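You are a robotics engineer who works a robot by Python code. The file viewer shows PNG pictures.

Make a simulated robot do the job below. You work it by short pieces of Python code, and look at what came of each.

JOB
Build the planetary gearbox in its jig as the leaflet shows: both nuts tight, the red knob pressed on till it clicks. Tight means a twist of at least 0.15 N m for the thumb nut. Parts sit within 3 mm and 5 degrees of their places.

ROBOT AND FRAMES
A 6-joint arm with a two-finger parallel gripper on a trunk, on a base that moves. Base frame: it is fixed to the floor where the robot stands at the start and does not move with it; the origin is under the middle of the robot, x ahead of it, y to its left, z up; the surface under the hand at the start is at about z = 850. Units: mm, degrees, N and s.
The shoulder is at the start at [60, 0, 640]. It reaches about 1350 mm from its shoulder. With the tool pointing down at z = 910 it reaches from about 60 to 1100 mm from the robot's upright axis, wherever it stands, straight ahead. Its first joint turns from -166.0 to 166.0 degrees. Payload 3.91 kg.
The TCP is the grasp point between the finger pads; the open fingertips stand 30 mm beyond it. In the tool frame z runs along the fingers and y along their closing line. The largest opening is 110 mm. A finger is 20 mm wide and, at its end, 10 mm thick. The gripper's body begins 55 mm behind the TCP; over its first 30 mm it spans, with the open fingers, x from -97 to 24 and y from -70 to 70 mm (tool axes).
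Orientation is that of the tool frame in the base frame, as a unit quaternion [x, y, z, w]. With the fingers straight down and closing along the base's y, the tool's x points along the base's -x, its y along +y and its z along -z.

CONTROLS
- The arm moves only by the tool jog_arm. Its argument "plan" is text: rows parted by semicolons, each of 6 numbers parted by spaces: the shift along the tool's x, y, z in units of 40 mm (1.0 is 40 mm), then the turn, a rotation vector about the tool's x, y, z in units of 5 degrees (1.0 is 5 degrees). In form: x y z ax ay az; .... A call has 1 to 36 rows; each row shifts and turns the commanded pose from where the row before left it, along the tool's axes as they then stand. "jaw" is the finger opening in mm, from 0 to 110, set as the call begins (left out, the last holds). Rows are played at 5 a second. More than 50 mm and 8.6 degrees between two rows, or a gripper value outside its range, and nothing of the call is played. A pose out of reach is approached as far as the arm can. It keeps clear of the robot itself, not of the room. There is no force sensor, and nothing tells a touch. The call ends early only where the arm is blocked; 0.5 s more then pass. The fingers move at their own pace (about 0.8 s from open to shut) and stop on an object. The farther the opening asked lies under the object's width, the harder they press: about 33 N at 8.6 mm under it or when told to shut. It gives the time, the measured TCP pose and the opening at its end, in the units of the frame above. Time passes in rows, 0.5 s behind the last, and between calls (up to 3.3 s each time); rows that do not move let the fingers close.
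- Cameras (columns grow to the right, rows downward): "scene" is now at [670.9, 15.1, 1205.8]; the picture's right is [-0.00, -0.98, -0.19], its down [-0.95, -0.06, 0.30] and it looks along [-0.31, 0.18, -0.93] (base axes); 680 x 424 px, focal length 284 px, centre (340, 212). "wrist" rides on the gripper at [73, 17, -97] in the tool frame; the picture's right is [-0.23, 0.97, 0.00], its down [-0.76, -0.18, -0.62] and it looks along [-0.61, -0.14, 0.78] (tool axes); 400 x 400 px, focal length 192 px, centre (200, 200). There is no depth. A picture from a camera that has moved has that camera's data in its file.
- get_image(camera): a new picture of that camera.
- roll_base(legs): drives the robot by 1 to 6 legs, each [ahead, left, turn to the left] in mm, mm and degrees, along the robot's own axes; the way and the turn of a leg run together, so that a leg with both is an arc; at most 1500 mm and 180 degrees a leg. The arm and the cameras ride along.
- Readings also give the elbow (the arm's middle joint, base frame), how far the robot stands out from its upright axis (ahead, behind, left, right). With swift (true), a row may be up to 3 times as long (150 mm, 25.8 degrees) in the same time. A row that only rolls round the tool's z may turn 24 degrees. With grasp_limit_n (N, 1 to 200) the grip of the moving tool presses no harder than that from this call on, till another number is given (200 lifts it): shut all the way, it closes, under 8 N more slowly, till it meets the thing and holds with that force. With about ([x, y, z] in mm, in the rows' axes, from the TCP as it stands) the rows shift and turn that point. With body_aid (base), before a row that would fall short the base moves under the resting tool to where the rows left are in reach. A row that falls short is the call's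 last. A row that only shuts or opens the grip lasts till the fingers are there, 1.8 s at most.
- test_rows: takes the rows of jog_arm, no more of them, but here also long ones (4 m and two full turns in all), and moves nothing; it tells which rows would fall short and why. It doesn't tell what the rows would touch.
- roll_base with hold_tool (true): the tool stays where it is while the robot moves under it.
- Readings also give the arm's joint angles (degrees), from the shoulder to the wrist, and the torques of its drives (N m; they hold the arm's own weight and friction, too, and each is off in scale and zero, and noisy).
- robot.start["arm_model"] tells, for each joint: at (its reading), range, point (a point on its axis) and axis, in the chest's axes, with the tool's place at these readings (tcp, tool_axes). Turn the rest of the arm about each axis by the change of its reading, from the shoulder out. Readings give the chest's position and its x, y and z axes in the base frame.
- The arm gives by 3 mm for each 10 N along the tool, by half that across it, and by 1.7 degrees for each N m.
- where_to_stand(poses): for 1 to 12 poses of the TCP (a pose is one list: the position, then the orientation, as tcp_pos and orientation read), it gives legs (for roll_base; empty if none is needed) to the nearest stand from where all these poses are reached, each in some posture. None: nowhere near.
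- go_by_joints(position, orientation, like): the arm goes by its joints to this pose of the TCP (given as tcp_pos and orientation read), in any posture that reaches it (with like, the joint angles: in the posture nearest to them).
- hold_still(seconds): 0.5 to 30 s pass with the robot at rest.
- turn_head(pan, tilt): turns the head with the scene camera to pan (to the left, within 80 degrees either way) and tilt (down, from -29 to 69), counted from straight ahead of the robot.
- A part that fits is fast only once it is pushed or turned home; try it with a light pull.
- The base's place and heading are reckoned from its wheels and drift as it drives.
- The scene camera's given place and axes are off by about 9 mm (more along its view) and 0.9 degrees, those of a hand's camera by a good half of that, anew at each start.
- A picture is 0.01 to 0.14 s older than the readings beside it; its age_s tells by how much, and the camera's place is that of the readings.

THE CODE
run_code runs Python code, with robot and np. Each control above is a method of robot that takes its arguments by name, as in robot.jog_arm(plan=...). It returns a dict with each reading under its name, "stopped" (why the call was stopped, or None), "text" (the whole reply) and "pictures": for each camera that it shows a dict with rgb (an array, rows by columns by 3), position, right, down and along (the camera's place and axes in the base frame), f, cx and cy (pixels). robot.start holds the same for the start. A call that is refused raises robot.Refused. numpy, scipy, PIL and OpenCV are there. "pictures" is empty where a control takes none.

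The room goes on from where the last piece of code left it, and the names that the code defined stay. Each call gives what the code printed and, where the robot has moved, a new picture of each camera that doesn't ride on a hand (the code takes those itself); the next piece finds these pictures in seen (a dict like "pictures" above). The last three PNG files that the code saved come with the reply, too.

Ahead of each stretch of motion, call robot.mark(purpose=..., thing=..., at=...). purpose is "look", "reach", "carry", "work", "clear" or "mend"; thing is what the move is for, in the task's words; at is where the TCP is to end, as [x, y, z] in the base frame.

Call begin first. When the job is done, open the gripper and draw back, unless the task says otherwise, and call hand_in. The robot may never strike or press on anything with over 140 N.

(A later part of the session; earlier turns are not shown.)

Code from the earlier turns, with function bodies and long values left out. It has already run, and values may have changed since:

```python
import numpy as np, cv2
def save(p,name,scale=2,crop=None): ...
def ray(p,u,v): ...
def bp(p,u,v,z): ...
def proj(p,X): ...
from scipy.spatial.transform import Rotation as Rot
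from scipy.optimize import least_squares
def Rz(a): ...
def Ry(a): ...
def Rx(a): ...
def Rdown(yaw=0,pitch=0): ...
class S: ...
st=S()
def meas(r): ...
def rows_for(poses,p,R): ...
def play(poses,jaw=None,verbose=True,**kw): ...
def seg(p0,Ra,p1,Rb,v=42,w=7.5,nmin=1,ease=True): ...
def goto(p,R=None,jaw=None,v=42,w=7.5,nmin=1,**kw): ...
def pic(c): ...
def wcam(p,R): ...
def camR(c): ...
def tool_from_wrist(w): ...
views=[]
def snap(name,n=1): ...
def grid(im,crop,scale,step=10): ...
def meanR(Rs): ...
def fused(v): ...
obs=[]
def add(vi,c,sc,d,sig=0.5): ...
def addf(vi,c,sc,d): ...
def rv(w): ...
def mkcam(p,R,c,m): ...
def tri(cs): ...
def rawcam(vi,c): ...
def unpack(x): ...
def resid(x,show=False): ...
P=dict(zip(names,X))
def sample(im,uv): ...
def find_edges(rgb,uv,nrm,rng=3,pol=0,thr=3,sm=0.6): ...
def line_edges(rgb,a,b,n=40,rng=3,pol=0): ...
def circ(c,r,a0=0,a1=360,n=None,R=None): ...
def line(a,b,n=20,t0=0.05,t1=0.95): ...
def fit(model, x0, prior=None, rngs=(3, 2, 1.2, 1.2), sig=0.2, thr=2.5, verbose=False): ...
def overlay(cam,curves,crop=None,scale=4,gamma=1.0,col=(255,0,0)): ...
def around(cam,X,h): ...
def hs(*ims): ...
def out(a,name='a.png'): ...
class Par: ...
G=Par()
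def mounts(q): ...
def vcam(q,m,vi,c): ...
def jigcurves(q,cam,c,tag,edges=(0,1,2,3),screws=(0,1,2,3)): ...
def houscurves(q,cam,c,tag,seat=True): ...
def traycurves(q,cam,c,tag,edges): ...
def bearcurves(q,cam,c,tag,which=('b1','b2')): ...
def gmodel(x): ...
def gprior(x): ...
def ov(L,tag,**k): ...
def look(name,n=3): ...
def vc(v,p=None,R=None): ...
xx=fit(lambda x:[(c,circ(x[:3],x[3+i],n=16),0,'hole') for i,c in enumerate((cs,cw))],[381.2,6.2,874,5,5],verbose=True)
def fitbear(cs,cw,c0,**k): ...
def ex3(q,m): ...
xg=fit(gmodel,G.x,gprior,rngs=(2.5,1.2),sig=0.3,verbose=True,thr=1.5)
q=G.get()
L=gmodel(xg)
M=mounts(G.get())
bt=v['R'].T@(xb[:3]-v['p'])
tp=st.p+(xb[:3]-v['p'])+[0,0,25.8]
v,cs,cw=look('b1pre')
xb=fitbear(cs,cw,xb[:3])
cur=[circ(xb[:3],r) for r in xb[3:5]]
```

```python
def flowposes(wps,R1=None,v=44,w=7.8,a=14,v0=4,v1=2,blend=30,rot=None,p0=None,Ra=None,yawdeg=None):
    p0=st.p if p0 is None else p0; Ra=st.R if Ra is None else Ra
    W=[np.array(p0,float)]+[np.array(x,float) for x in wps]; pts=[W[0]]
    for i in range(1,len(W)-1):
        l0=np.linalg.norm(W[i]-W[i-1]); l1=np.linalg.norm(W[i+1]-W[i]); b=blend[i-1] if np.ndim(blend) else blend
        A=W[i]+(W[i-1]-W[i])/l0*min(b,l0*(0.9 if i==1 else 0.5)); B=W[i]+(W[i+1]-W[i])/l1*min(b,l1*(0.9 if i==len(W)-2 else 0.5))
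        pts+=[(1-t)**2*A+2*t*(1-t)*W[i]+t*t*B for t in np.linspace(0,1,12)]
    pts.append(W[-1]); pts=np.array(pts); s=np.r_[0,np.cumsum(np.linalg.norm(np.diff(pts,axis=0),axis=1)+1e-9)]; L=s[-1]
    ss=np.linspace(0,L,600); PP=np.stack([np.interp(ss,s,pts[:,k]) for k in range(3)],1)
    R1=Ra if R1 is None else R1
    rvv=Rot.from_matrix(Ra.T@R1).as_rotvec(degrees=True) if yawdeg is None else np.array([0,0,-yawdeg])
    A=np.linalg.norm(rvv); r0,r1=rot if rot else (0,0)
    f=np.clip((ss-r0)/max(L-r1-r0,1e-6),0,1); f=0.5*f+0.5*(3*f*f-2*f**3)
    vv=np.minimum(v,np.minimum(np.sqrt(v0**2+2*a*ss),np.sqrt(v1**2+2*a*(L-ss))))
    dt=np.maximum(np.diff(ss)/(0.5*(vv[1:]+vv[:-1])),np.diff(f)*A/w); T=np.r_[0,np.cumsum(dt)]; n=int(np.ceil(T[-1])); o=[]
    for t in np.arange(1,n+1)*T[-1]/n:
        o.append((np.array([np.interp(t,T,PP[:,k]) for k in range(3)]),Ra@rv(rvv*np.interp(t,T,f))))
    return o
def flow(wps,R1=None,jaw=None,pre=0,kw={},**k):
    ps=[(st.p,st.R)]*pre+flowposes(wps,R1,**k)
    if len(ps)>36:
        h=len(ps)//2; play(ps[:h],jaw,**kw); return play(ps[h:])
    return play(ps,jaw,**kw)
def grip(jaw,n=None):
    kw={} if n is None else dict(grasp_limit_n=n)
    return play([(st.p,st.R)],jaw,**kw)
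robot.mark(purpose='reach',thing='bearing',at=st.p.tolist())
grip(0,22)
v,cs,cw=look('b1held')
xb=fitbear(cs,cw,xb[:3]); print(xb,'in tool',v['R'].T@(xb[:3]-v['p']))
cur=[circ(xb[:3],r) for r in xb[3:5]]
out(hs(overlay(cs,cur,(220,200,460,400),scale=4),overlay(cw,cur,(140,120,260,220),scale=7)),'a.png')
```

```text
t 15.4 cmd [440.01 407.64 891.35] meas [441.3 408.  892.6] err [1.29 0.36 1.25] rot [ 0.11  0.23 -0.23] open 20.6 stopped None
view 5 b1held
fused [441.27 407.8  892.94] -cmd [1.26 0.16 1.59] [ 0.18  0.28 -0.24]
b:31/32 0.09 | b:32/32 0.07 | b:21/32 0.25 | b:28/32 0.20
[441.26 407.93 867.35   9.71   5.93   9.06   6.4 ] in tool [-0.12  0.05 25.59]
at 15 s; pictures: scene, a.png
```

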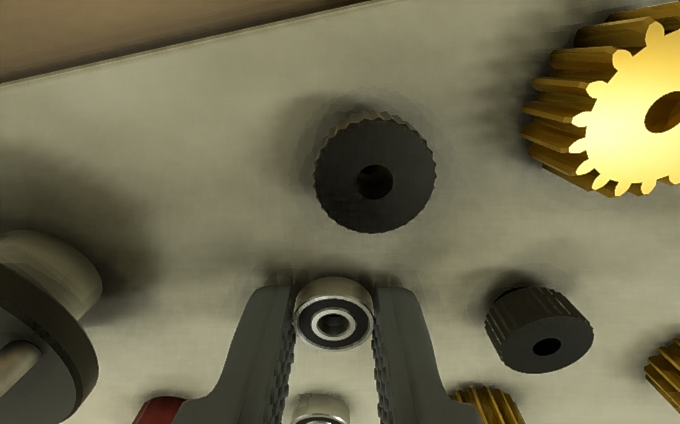

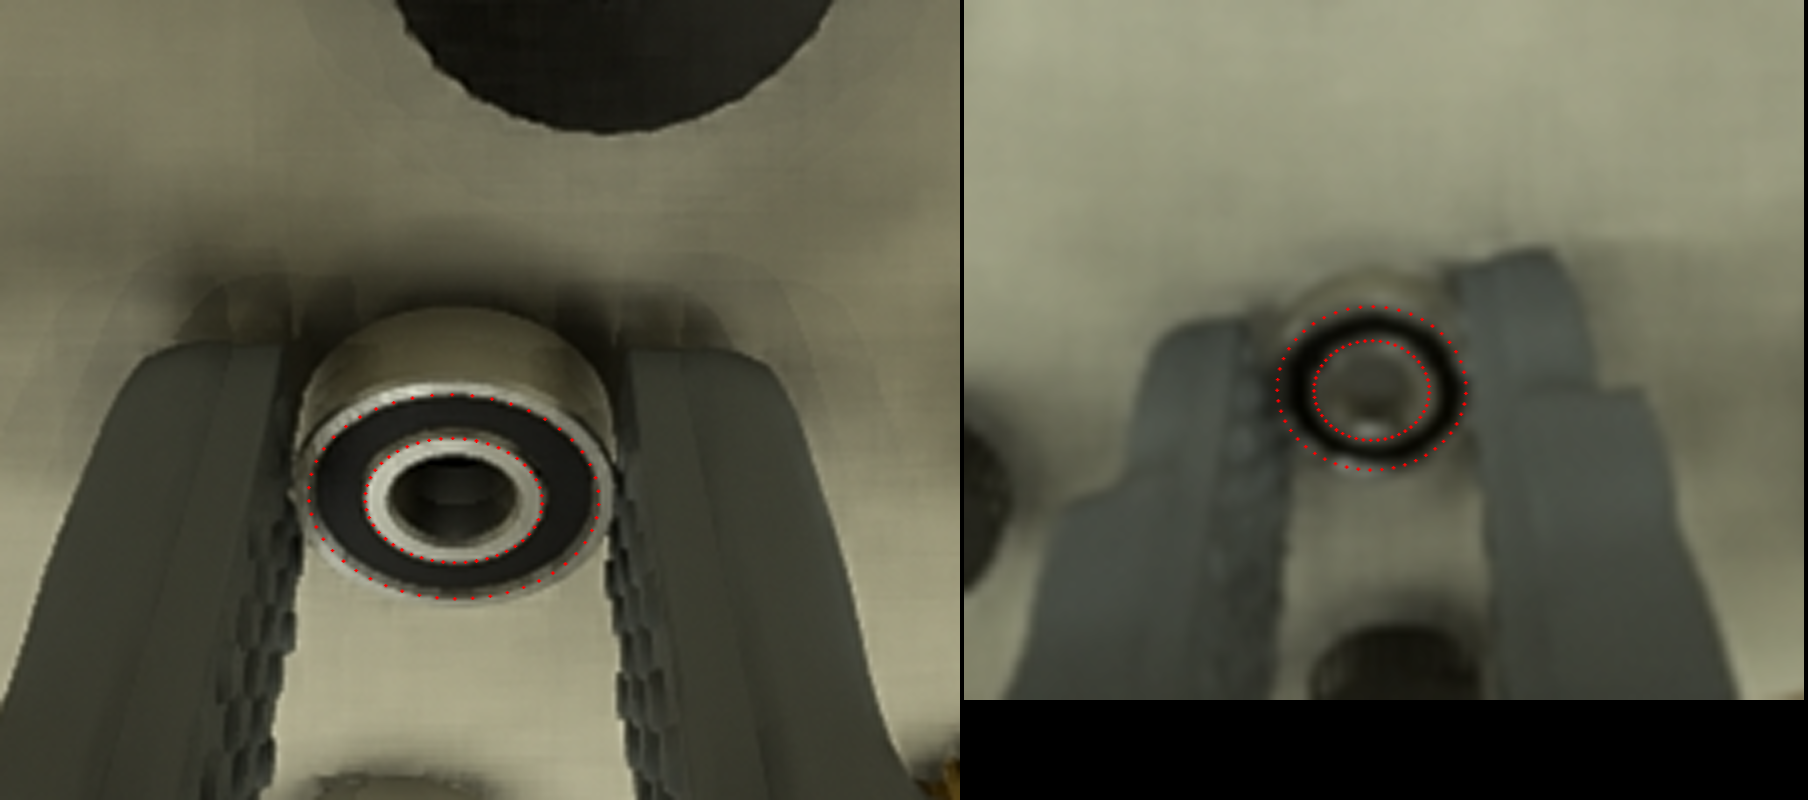

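```python
tp=np.array([381.5,6.8,918.])
robot.mark(purpose='carry',thing='bearing',at=[381,6.5,910])
flow([[st.p[0],st.p[1],975],[tp[0],tp[1],980],tp],blend=[45,35])
v,cs,cw=look('b1over')
def tool(v,X): return v['R'].T@(np.asarray(X)-v['p'])
def base(v,X): return v['p']+v['R']@np.asarray(X,float)
xb=fitbear(cs,cw,base(v,[-0.1,0,25.6])); print(xb,'in tool',tool(v,xb[:3]))
h=G.get()['hous']
cur=[circ(xb[:3],r) for r in xb[3:5]]+[circ(h[:3],h[3]),circ(h[:3],h[4]),circ([h[0],h[1],h[5]],h[6])]
out(overlay(cs,cur,scale=2.5),'a.png'); out(overlay(cw,cur,(90,70,310,260),scale=5),'b.png')
```

```text
t 19.7 cmd [381.5   6.8 918. ] meas [380.8   6.5 919.7] err [-0.7 -0.3  1.7] rot [ 0.   -0.11 -0.23] open 20.6 stopped None
view 6 b1over
fused [381.03   6.59 919.28] -cmd [-0.47 -0.21  1.28] [ 0.01 -0.12 -0.21]
b:23/32 0.12 | b:28/32 0.11 | b:30/32 0.16 | b:31/32 0.18
[381.36   6.68 893.79   9.63   5.89   9.08   6.52] in tool [-0.28  0.08 25.5 ]
at 20 s; pictures: scene, a.png, b.png
```

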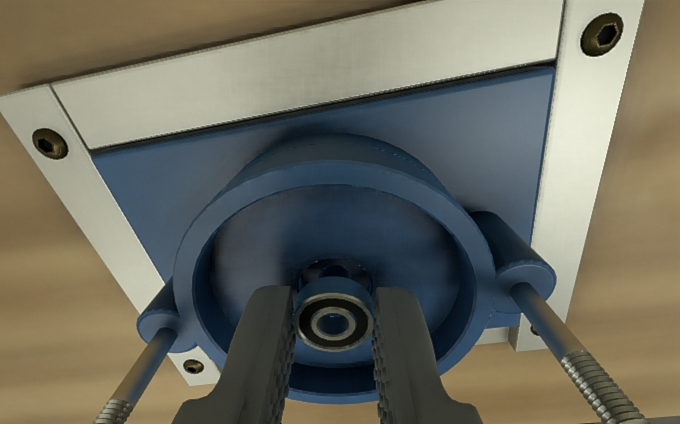

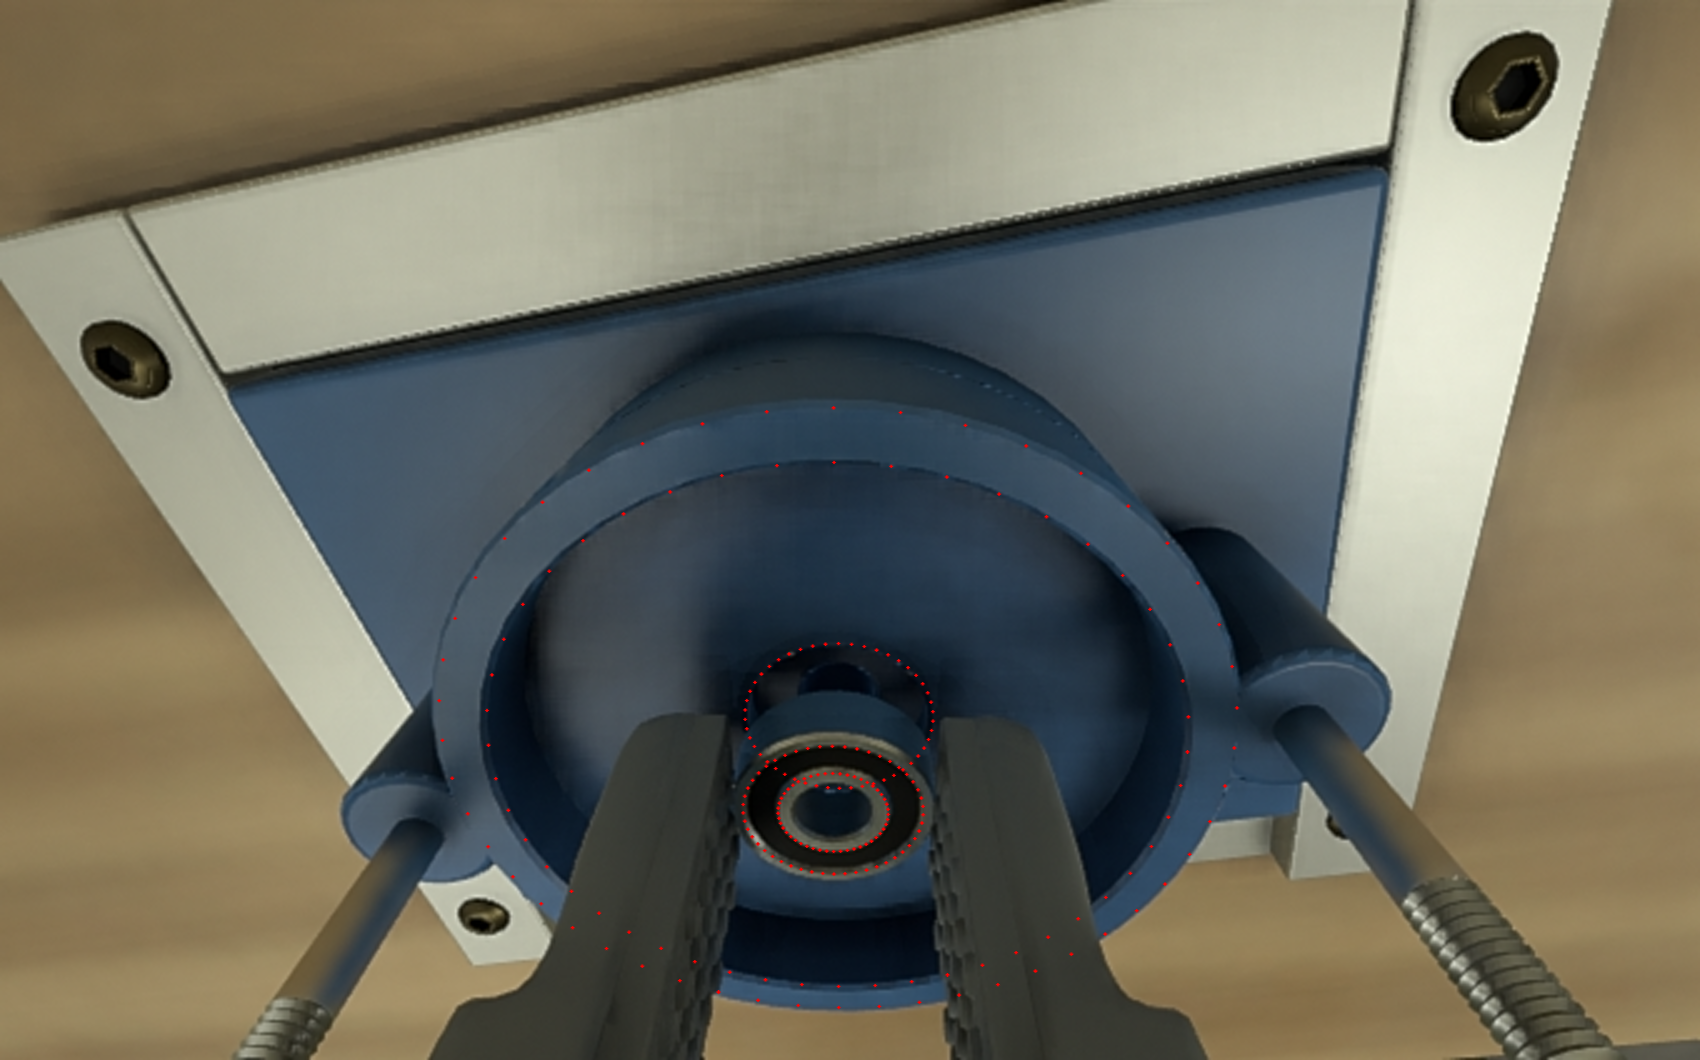

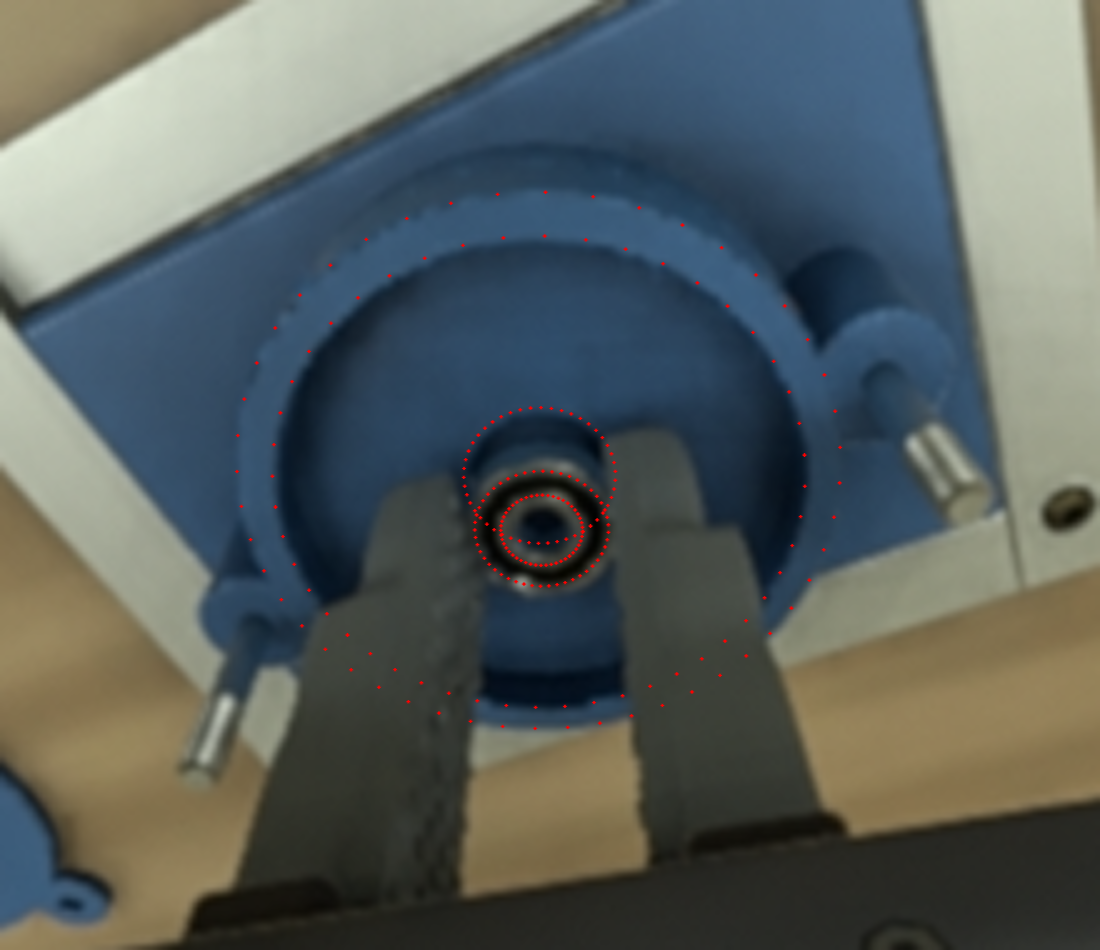

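```python
def hullmask(cam,pts,m):
    X=np.asarray(pts,float); zz=(X-cam['position'])@cam['along']; X=X[zz>3]
    h=cv2.convexHull(np.round((proj(cam,X)-0.5)*8).astype(np.int32)); cv2.fillConvexPoly(m,h,1,cv2.LINE_8,3)
def fingermask(c,op):
    cam=mkcam(np.zeros(3),np.eye(3),c,M[c]); m=np.zeros((424,680) if c=='s' else (400,400),np.uint8)
    for s in(1,-1):
        hullmask(cam,[[x,s*(op/2+y),z] for x in(-10,10) for y,z in((0,30),(9,30),(11.5,25),(11.5,0),(0,0))],m)
        hullmask(cam,[[x,s*(op/2+y),z] for x in(-10.5,10.5) for y,z in((0,9),(17,7),(20,-25),(0,-25),(0,-55 if c=='w' else -10),(20,-55 if c=='w' else -10))],m)
    if c=='w': cv2.fillConvexPoly(m,np.array([[0,283],[30,268],[372,216],[400,225],[400,400],[0,400]]),1)
    return cv2.dilate(m,np.ones((5,5),np.uint8))>0
_vc0=vc
def vc(v,p=None,R=None):
    o=_vc0(v,p,R)
    for cam,c in zip(o,'sw'): cam['mask']=fingermask(c,v['open'])
    return o
def addmask(cam,pts,dil=3):
    m=np.zeros(cam['rgb'].shape[:2],np.uint8); hullmask(cam,pts,m); cam['mask']=cam.get('mask',False)|(cv2.dilate(m,np.ones((dil,dil),np.uint8))>0)
def cyl(c,r,z0,z1): return np.vstack([circ([c[0],c[1],z],r,n=24)[0] for z in(z0,z1)])
def fit(model,x0,prior=None,rngs=(3,2,1.2,1.2),sig=0.2,thr=2.0,verbose=False):
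    x=np.array(x0,float)
    for rg in rngs:
        E=[]
        for cam,(pts,tan),pol,nm in model(x):
            uv=proj(cam,pts); d=proj(cam,pts+0.01*tan)-uv; d/=np.linalg.norm(d,axis=1)[:,None]; nr=np.stack([d[:,1],-d[:,0]],1)
            e,ok,sg=find_edges(cam['rgb'],uv,nr,rg,pol,thr)
            if 'mask' in cam and not nm.startswith('!'):
                H,W=cam['mask'].shape; ok&=~cam['mask'][np.clip(uv[:,1].astype(int),0,H-1),np.clip(uv[:,0].astype(int),0,W-1)]
            E.append((e,nr,ok,nm))
        def res(x):
            r=[((proj(cam,pts)-e)*nr).sum(1)[ok]/sig for (cam,(pts,tan),pol,nm),(e,nr,ok,_) in zip(model(x),E)]
            r=np.concatenate(r); r=np.sign(r)*np.sqrt(np.log1p(r*r/2)*2)
            return np.r_[r,prior(x)] if prior else r
        sol=least_squares(res,x,method='trf',max_nfev=25); x=sol.x
    info=[]; fit.E=E
    for (cam,(pts,tan),pol,nm),(e,nr,ok,_) in zip(model(x),E):
        r=((proj(cam,pts)-e)*nr).sum(1)[ok]; info.append('%s:%d/%d %.2f'%(nm,(np.abs(r)<0.5).sum(),ok.sum(),np.median(np.abs(r)) if len(r) else -1))
    if verbose: print(' | '.join(info))
    try: fit.sd=np.sqrt(np.diag(np.linalg.inv(sol.jac.T@sol.jac)))
    except Exception: fit.sd=None
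    return x
def pri(x0,sg):
    x0=np.array(x0,float); sg=np.array(sg,float); return lambda x:(x-x0)/sg
cs,cw=vc(v)
for c in(cs,cw): addmask(c,cyl(xb,11.3,xb[2],xb[2]-7))
def mh(x): return [(c,circ(x[:3],x[3+i],n=90),0,'hi') for i,c in enumerate((cs,cw))]+[(c,circ(x[:3],x[5+i],n=90),0,'ho') for i,c in enumerate((cs,cw))]
x0=[*h[:3],38.7,38.5,43.9,43.9]
xh=fit(mh,x0,pri(x0,[5,5,5,.3,.3,.3,.3]),verbose=True,thr=1.2); print(xh,fit.sd)
x0=[xh[0],xh[1],xh[2]-10,11.7]
xs=fit(lambda x:[(c,circ(x[:3],x[3],n=60),0,'seat') for c in(cs,cw)],x0,pri(x0,[1,1,.3,.3]),verbose=True,thr=0.8); print(xs,fit.sd)
cur=[c[1] for c in mh(xh)][::2]+[circ(xs[:3],xs[3])]
a=overlay(cs,cur,(150,150,530,424),scale=4,gamma=0.6); out(a,'a.png')
b=cw['rgb'].copy(); b[cw['mask']]//=2; c_=cs['rgb'].copy(); c_[cs['mask']]//=2; out(hs(b,c_),'b.png')
```

```text
hi:69/69 0.11 | hi:54/58 0.18 | ho:49/58 0.14 | ho:36/57 0.38
[380.97   6.64 889.42  39.18  38.48  43.84  43.88] [0.02 0.01 0.02 0.02 0.03 0.02 0.03]
seat:23/26 0.21 | seat:18/18 0.08
[381.23   6.65 879.12  11.37] [0.03 0.02 0.07 0.03]
at 20 s; pictures: a.png, b.png
```

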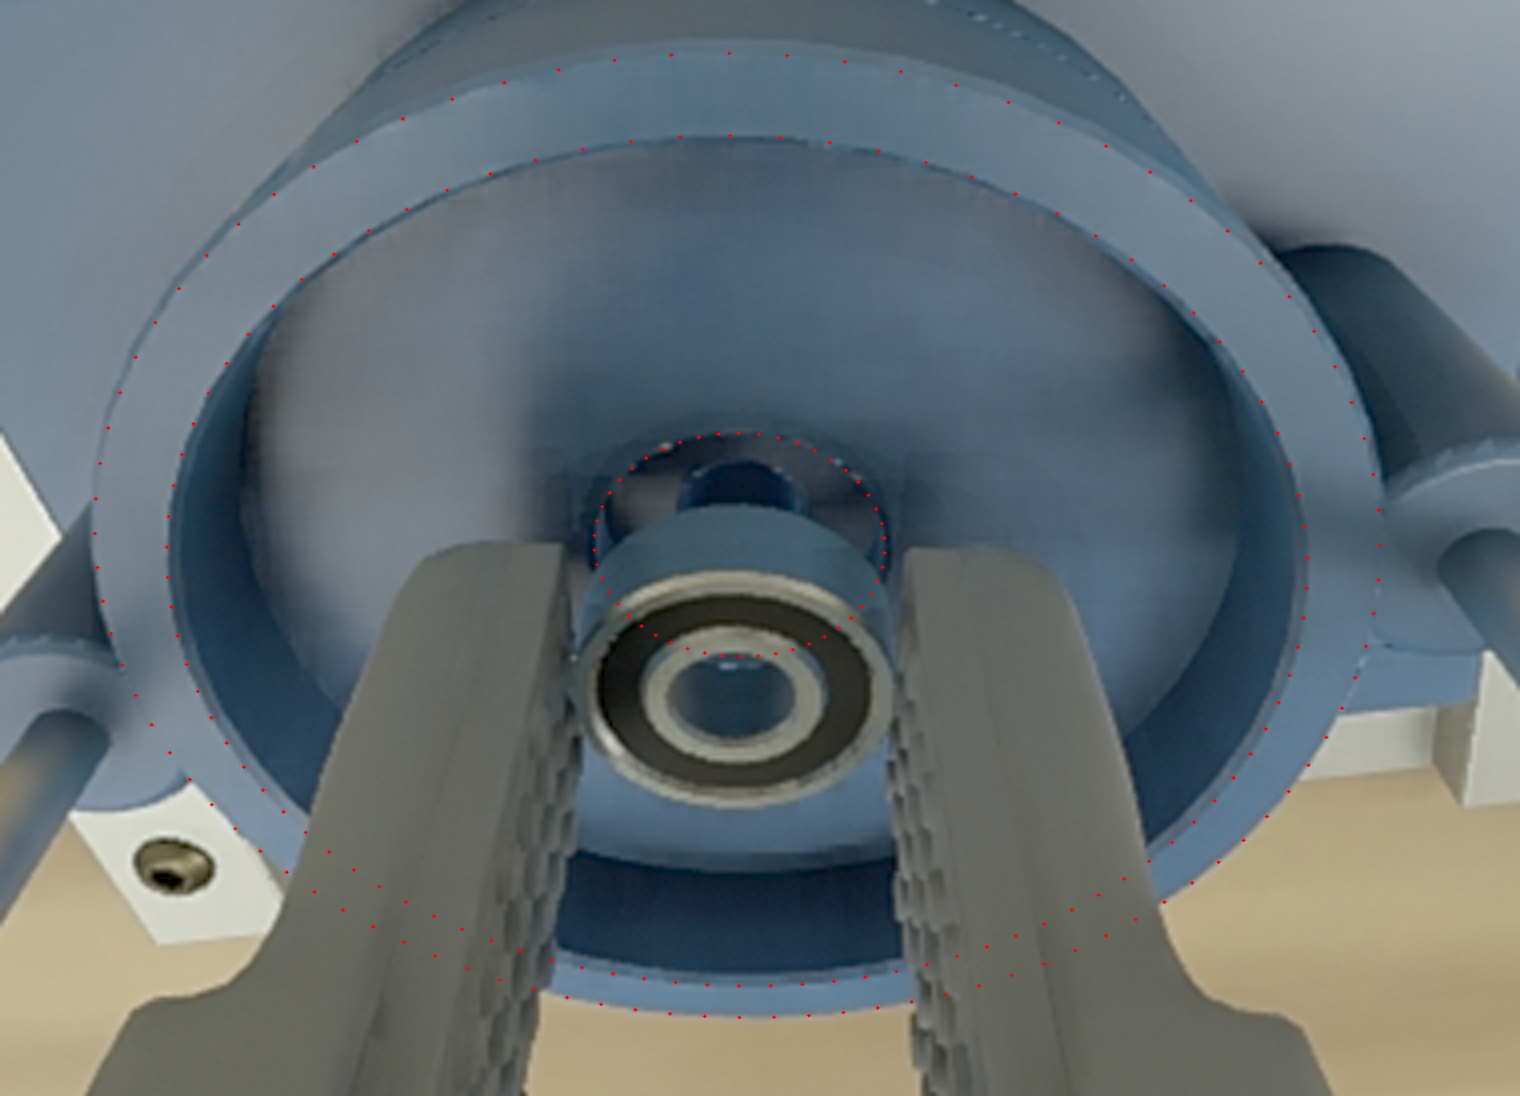

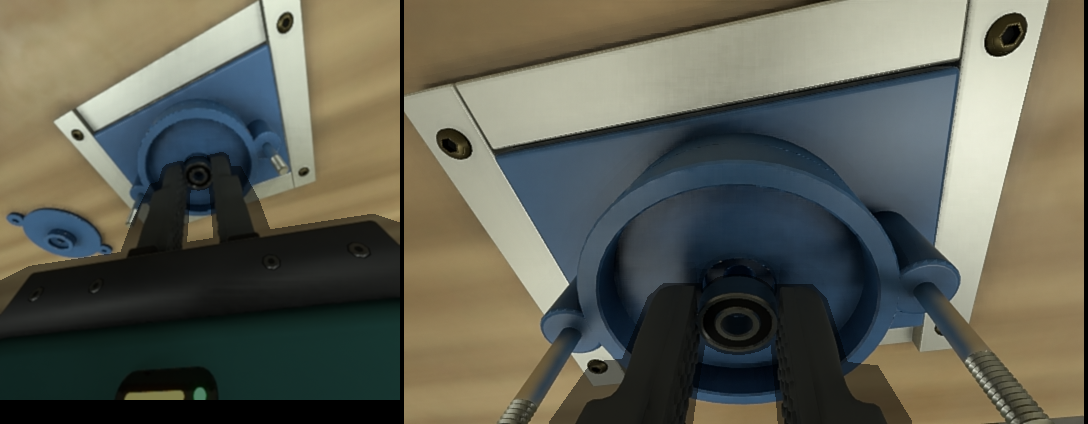

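```python
tp=st.p+[-0.25,-0.03,-9.7]
robot.mark(purpose='carry',thing='bearing',at=tp.tolist())
flow([tp],v=3,a=2,v0=2,v1=1)
v,cs,cw=look('b1in')
xb=fitbear(cs,cw,base(v,[-0.2,0,25.5])); print(xb,'in tool',tool(v,xb[:3]))
for c in(cs,cw): addmask(c,cyl(xb,11.3,xb[2],xb[2]-7))
x0=[*xh[:3],39.1,38.5,43.85,43.9]
xh=fit(mh,x0,pri(x0,[5,5,5,.1,.1,.1,.1]),verbose=True,thr=1.2); print(xh,tool(v,xh[:3]),xb[:3]-xh[:3])
out(hs(overlay(cs,[],(220,200,460,400),scale=4,gamma=0.6),overlay(cw,[],(140,120,260,220),scale=7,gamma=0.6)),'a.png')
```

```text
t 20.7 cmd [381.25   6.77 908.3 ] meas [380.3   6.5 910.6] err [-0.95 -0.27  2.3 ] rot [ 0.   -0.11 -0.23] open 20.6 stopped None
view 7 b1in
fused [380.79   6.17 910.75] -cmd [-0.46 -0.6   2.45] [ 0.04 -0.11 -0.17]
b:20/20 0.09 | b:28/29 0.10 | b:15/17 0.14 | b:30/32 0.23
[381.16   6.25 885.29   9.62   5.89   9.14   6.51] in tool [-0.32  0.06 25.46]
hi:52/52 0.09 | hi:43/57 0.31 | ho:39/46 0.19 | ho:31/49 0.39
[380.72   6.02 889.33  39.23  38.41  43.92  43.92] [ 0.11 -0.17 21.41] [ 0.44  0.23 -4.04]
at 21 s; pictures: scene, a.png
```

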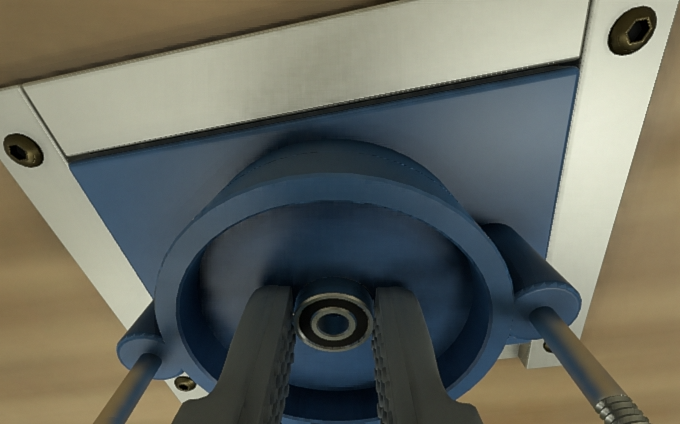

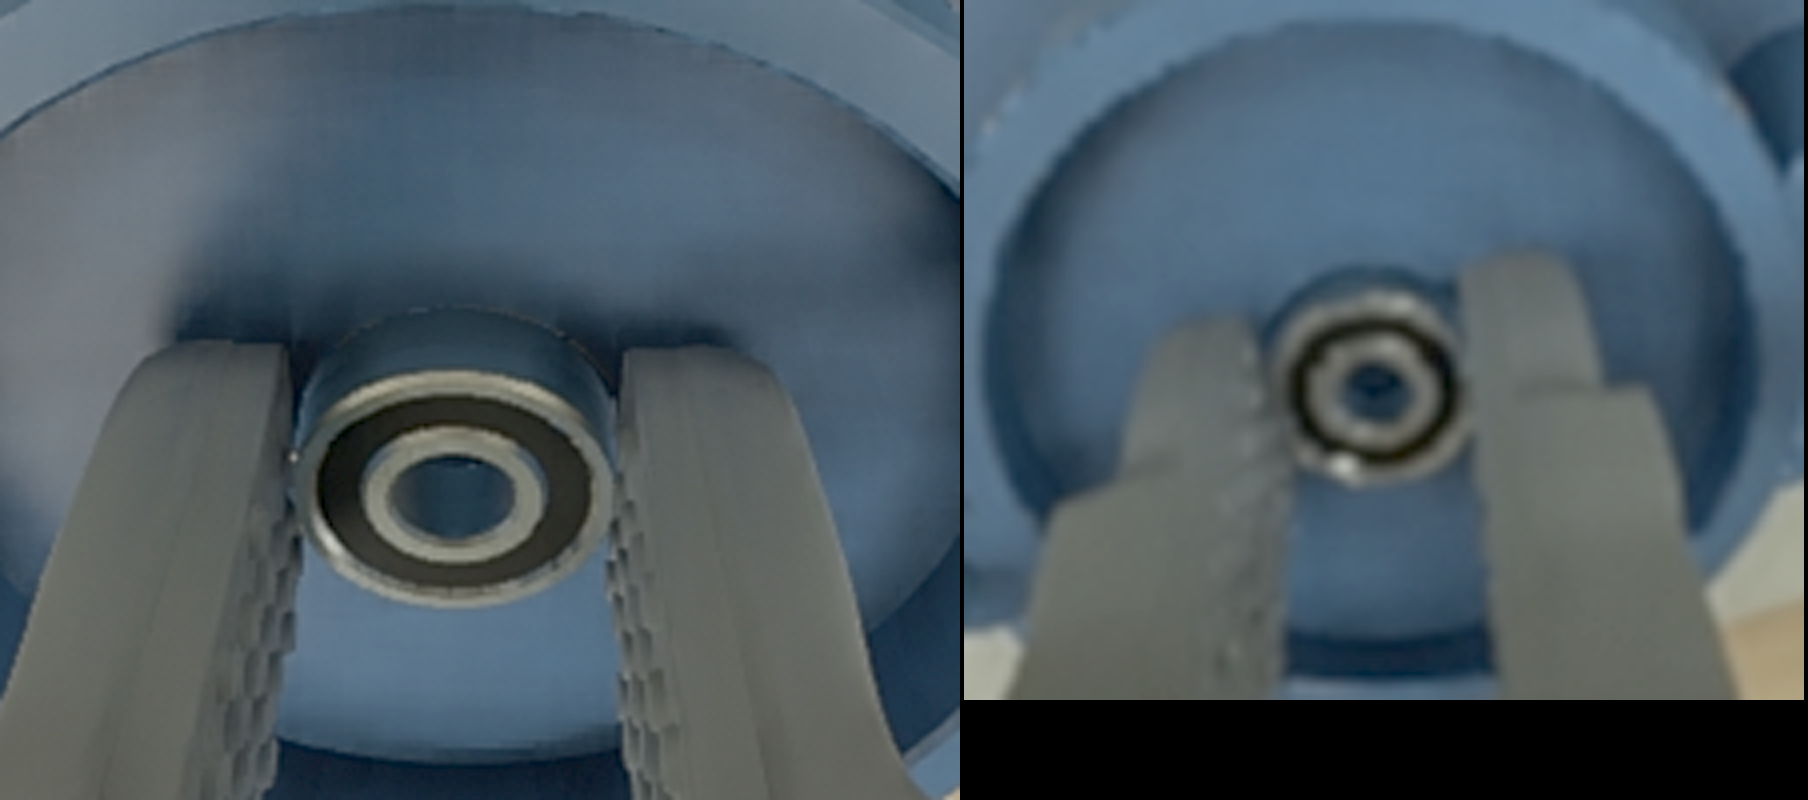

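```python
def relh(name,guess=[-0.3,0,25.5],bear=True):
    global v,cs,cw,xb,xh
    v,cs,cw=look(name)
    if bear:
        xb=fitbear(cs,cw,base(v,guess) if len(guess)==3 else guess[0]); print('bearing in tool',tool(v,xb[:3]))
        for c in(cs,cw): addmask(c,cyl(xb,11.3,xb[2],xb[2]-7))
    x0=[*xh[:3],39.15,38.45,43.9,43.9]
    xh=fit(mh,x0,pri(x0,[5,5,5,.1,.1,.1,.1]),verbose=True,thr=1.2); print('housing',xh[:3],'in tool',tool(v,xh[:3]),'bearing-housing',xb[:3]-xh[:3])
    print('torques',st.last['joint torques'])
    out(hs(overlay(cs,[],(220,200,460,400),scale=4,gamma=0.6),overlay(cw,[],(140,120,260,220),scale=7,gamma=0.6)),'a.png')
print(views[6]['r']['joint torques'],views[7]['r']['joint torques'])
tp=st.p+[-0.1,-0.1,-4]
robot.mark(purpose='work',thing='bearing',at=tp.tolist())
flow([tp],v=2,a=2,v0=2,v1=1)
relh('b1push')
```

```text
[-2.78, 2.18, -0.46, -21.56, 0.4, -0.09, -0.12] [-1.92, 3.44, 0.13, -18.83, 0.5, -0.57, -0.18]
t 21.5 cmd [381.15   6.67 904.3 ] meas [380.6   6.1 909.4] err [-0.55 -0.57  5.1 ] rot [ 0.    0.   -0.23] open 20.6 stopped None
view 8 b1push
fused [380.73   6.35 910.01] -cmd [-0.42 -0.32  5.71] [ 0.01 -0.02 -0.19]
b:20/25 0.27 | b:26/29 0.14 | b:14/17 0.20 | b:27/32 0.19
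bearing in tool [-0.38  0.07 25.75]
hi:46/46 0.08 | hi:47/57 0.21 | ho:39/45 0.14 | ho:24/55 0.53
housing [380.78   6.34 889.51] in tool [-0.04 -0.01 20.49] bearing-housing [ 0.35  0.08 -5.26]
torques [-2.08, 7.05, -0.31, -14.47, 0.22, -0.66, -0.19]
at 22 s; pictures: scene, a.png
```

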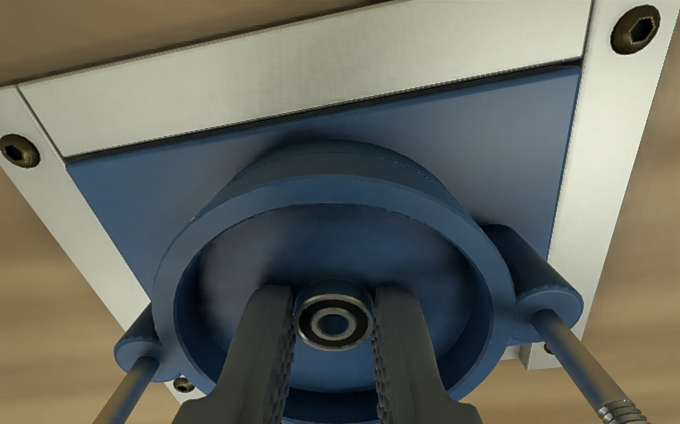

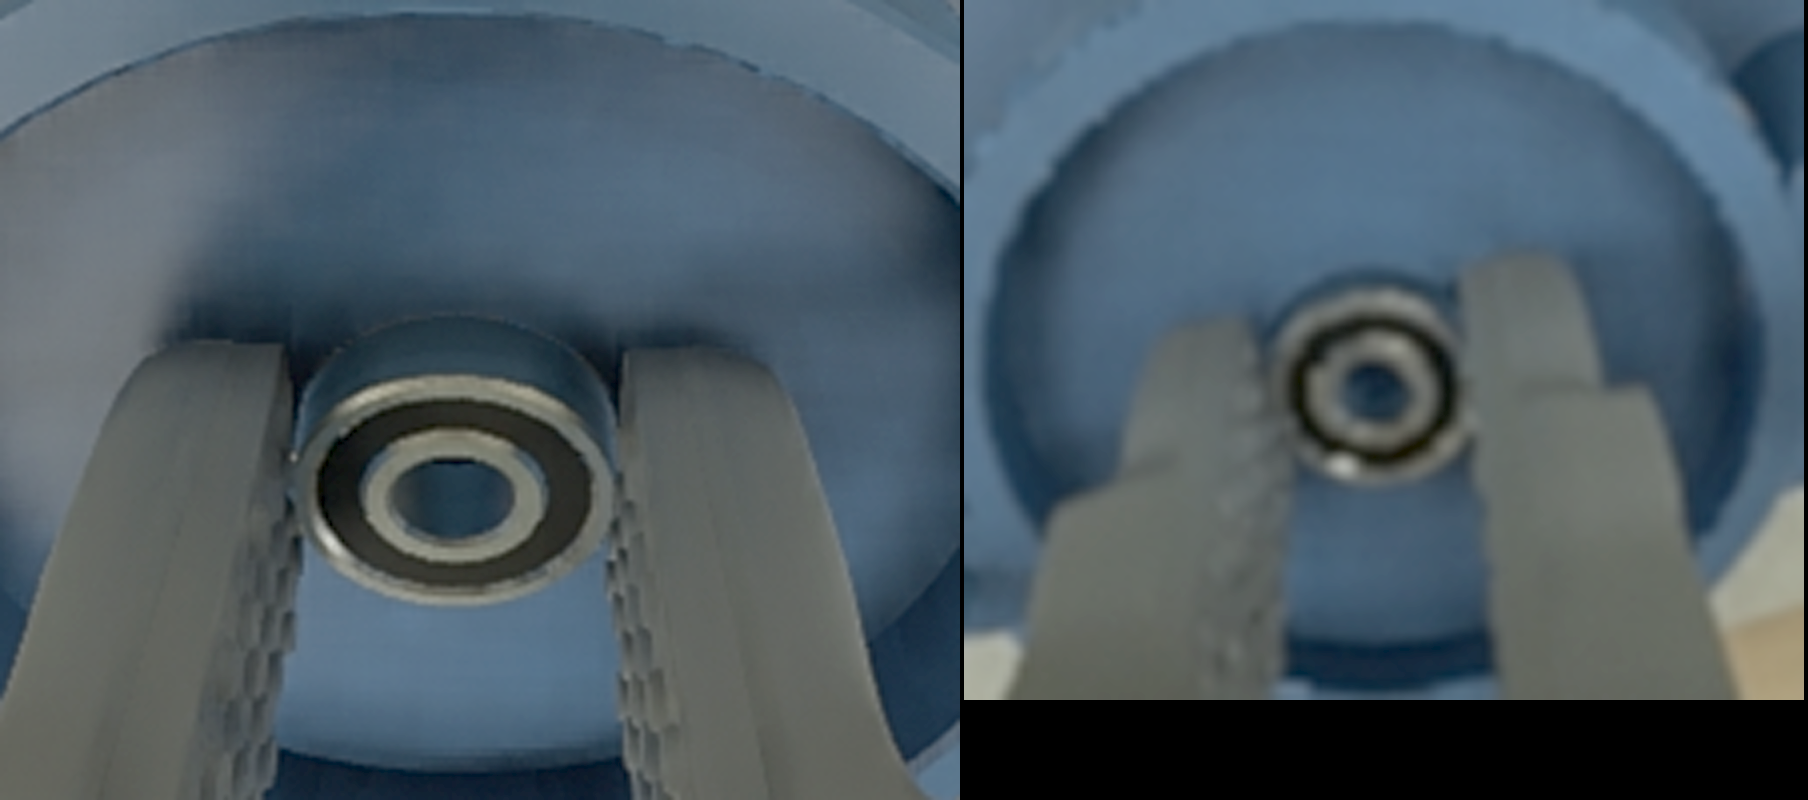

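```python
tp=st.p+[0,0,13]
robot.mark(purpose='work',thing='bearing',at=tp.tolist())
play([(st.p+[0,0,2],st.R),(st.p+[0,0,4],st.R),(st.p+[0,0,8],st.R),(tp,st.R)],jaw=27)
relh('b1rel',[xb[:3].copy()])
```

```text
t 22.8 cmd [381.15   6.67 917.3 ] meas [381.9   6.4 918.8] err [ 0.75 -0.27  1.5 ] rot [ 0.    0.   -0.23] open 27.0 stopped None
view 9 b1rel
fused [382.02   6.74 918.74] -cmd [0.87 0.07 1.44] [-0.    0.03 -0.2 ]
b:9/17 0.49 | b:10/15 0.31 | b:32/32 0.13 | b:32/32 0.13
bearing in tool [ 1.44 -0.01 35.21]
hi:66/67 0.11 | hi:51/59 0.28 | ho:52/59 0.13 | ho:35/50 0.24
housing [381.27   6.39 889.95] in tool [ 0.73 -0.35 28.79] bearing-housing [-0.71  0.35 -6.42]
torques [-2.16, 1.74, -0.1, -22.35, 0.21, -0.13, -0.1]
at 23 s; pictures: scene, a.png
```

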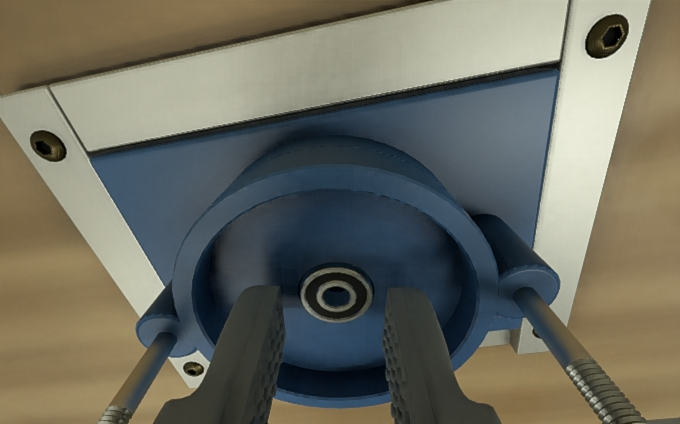

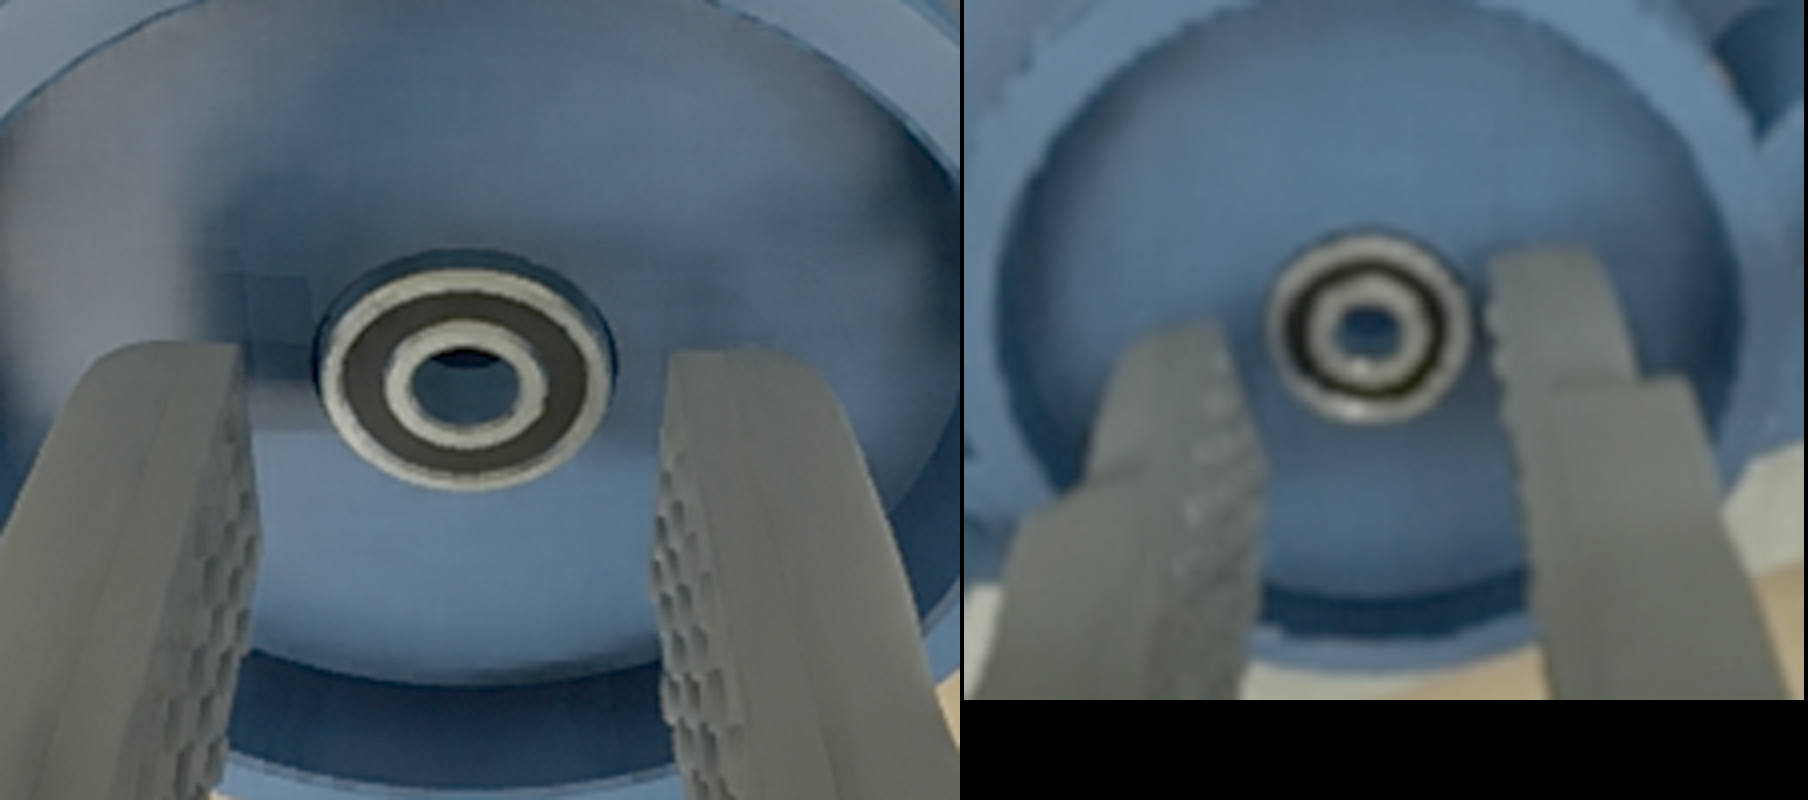

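```python
cs,cw=vc(v)
xb=fitbear(cs,cw,xh[:3]+[0,0,-8],rngs=(2,1.5,1.2)); print(xb,xb[:3]-xh[:3],tool(v,xb[:3]))
cur=[circ(xb[:3],r) for r in xb[3:5]]
out(hs(overlay(cs,cur,(260,230,410,350),scale=6),overlay(cw,cur,(160,130,240,210),scale=9)),'a.png')
# carrier from the earlier tray views
q=G.get(); cams2=[vcam(q,M,2,'s'),vcam(q,M,2,'w'),vcam(q,M,3,'s'),vcam(q,M,3,'w')]
def mc(x): return [(c,circ(x[:3],x[3],n=60),0,'d') for c in cams2]
xc=fit(mc,[451.5,487.8,881,31],rngs=(5,3,2,1.2),verbose=True); print(xc)
cur=[circ(xc[:3],xc[3])]+[circ(q[k],3,n=12) for k in('Pp1','Pp2','Pp3')]
out(hs(overlay(cams2[0],cur,(60,40,230,200),scale=5,gamma=0.6),overlay(cams2[1],cur,(245,100,330,180),scale=10,gamma=0.6)),'b.png')
out(hs(overlay(cams2[2],cur,(0,170,200,424),scale=4,gamma=0.6),overlay(cams2[3],cur,(255,100,370,210),scale=8,gamma=0.6)),'c.png')
```

```text
b:26/30 0.16 | b:22/27 0.18 | b:32/32 0.11 | b:30/32 0.24
[381.51   6.31 881.72   9.33   6.31   8.98   6.46] [ 0.23 -0.08 -8.23] [ 0.49 -0.43 37.02]
d:34/48 0.30 | d:41/48 0.23 | d:18/22 0.10 | d:45/47 0.19
[451.45 487.21 884.4   27.96]
at 23 s; pictures: a.png, b.png, c.png
```

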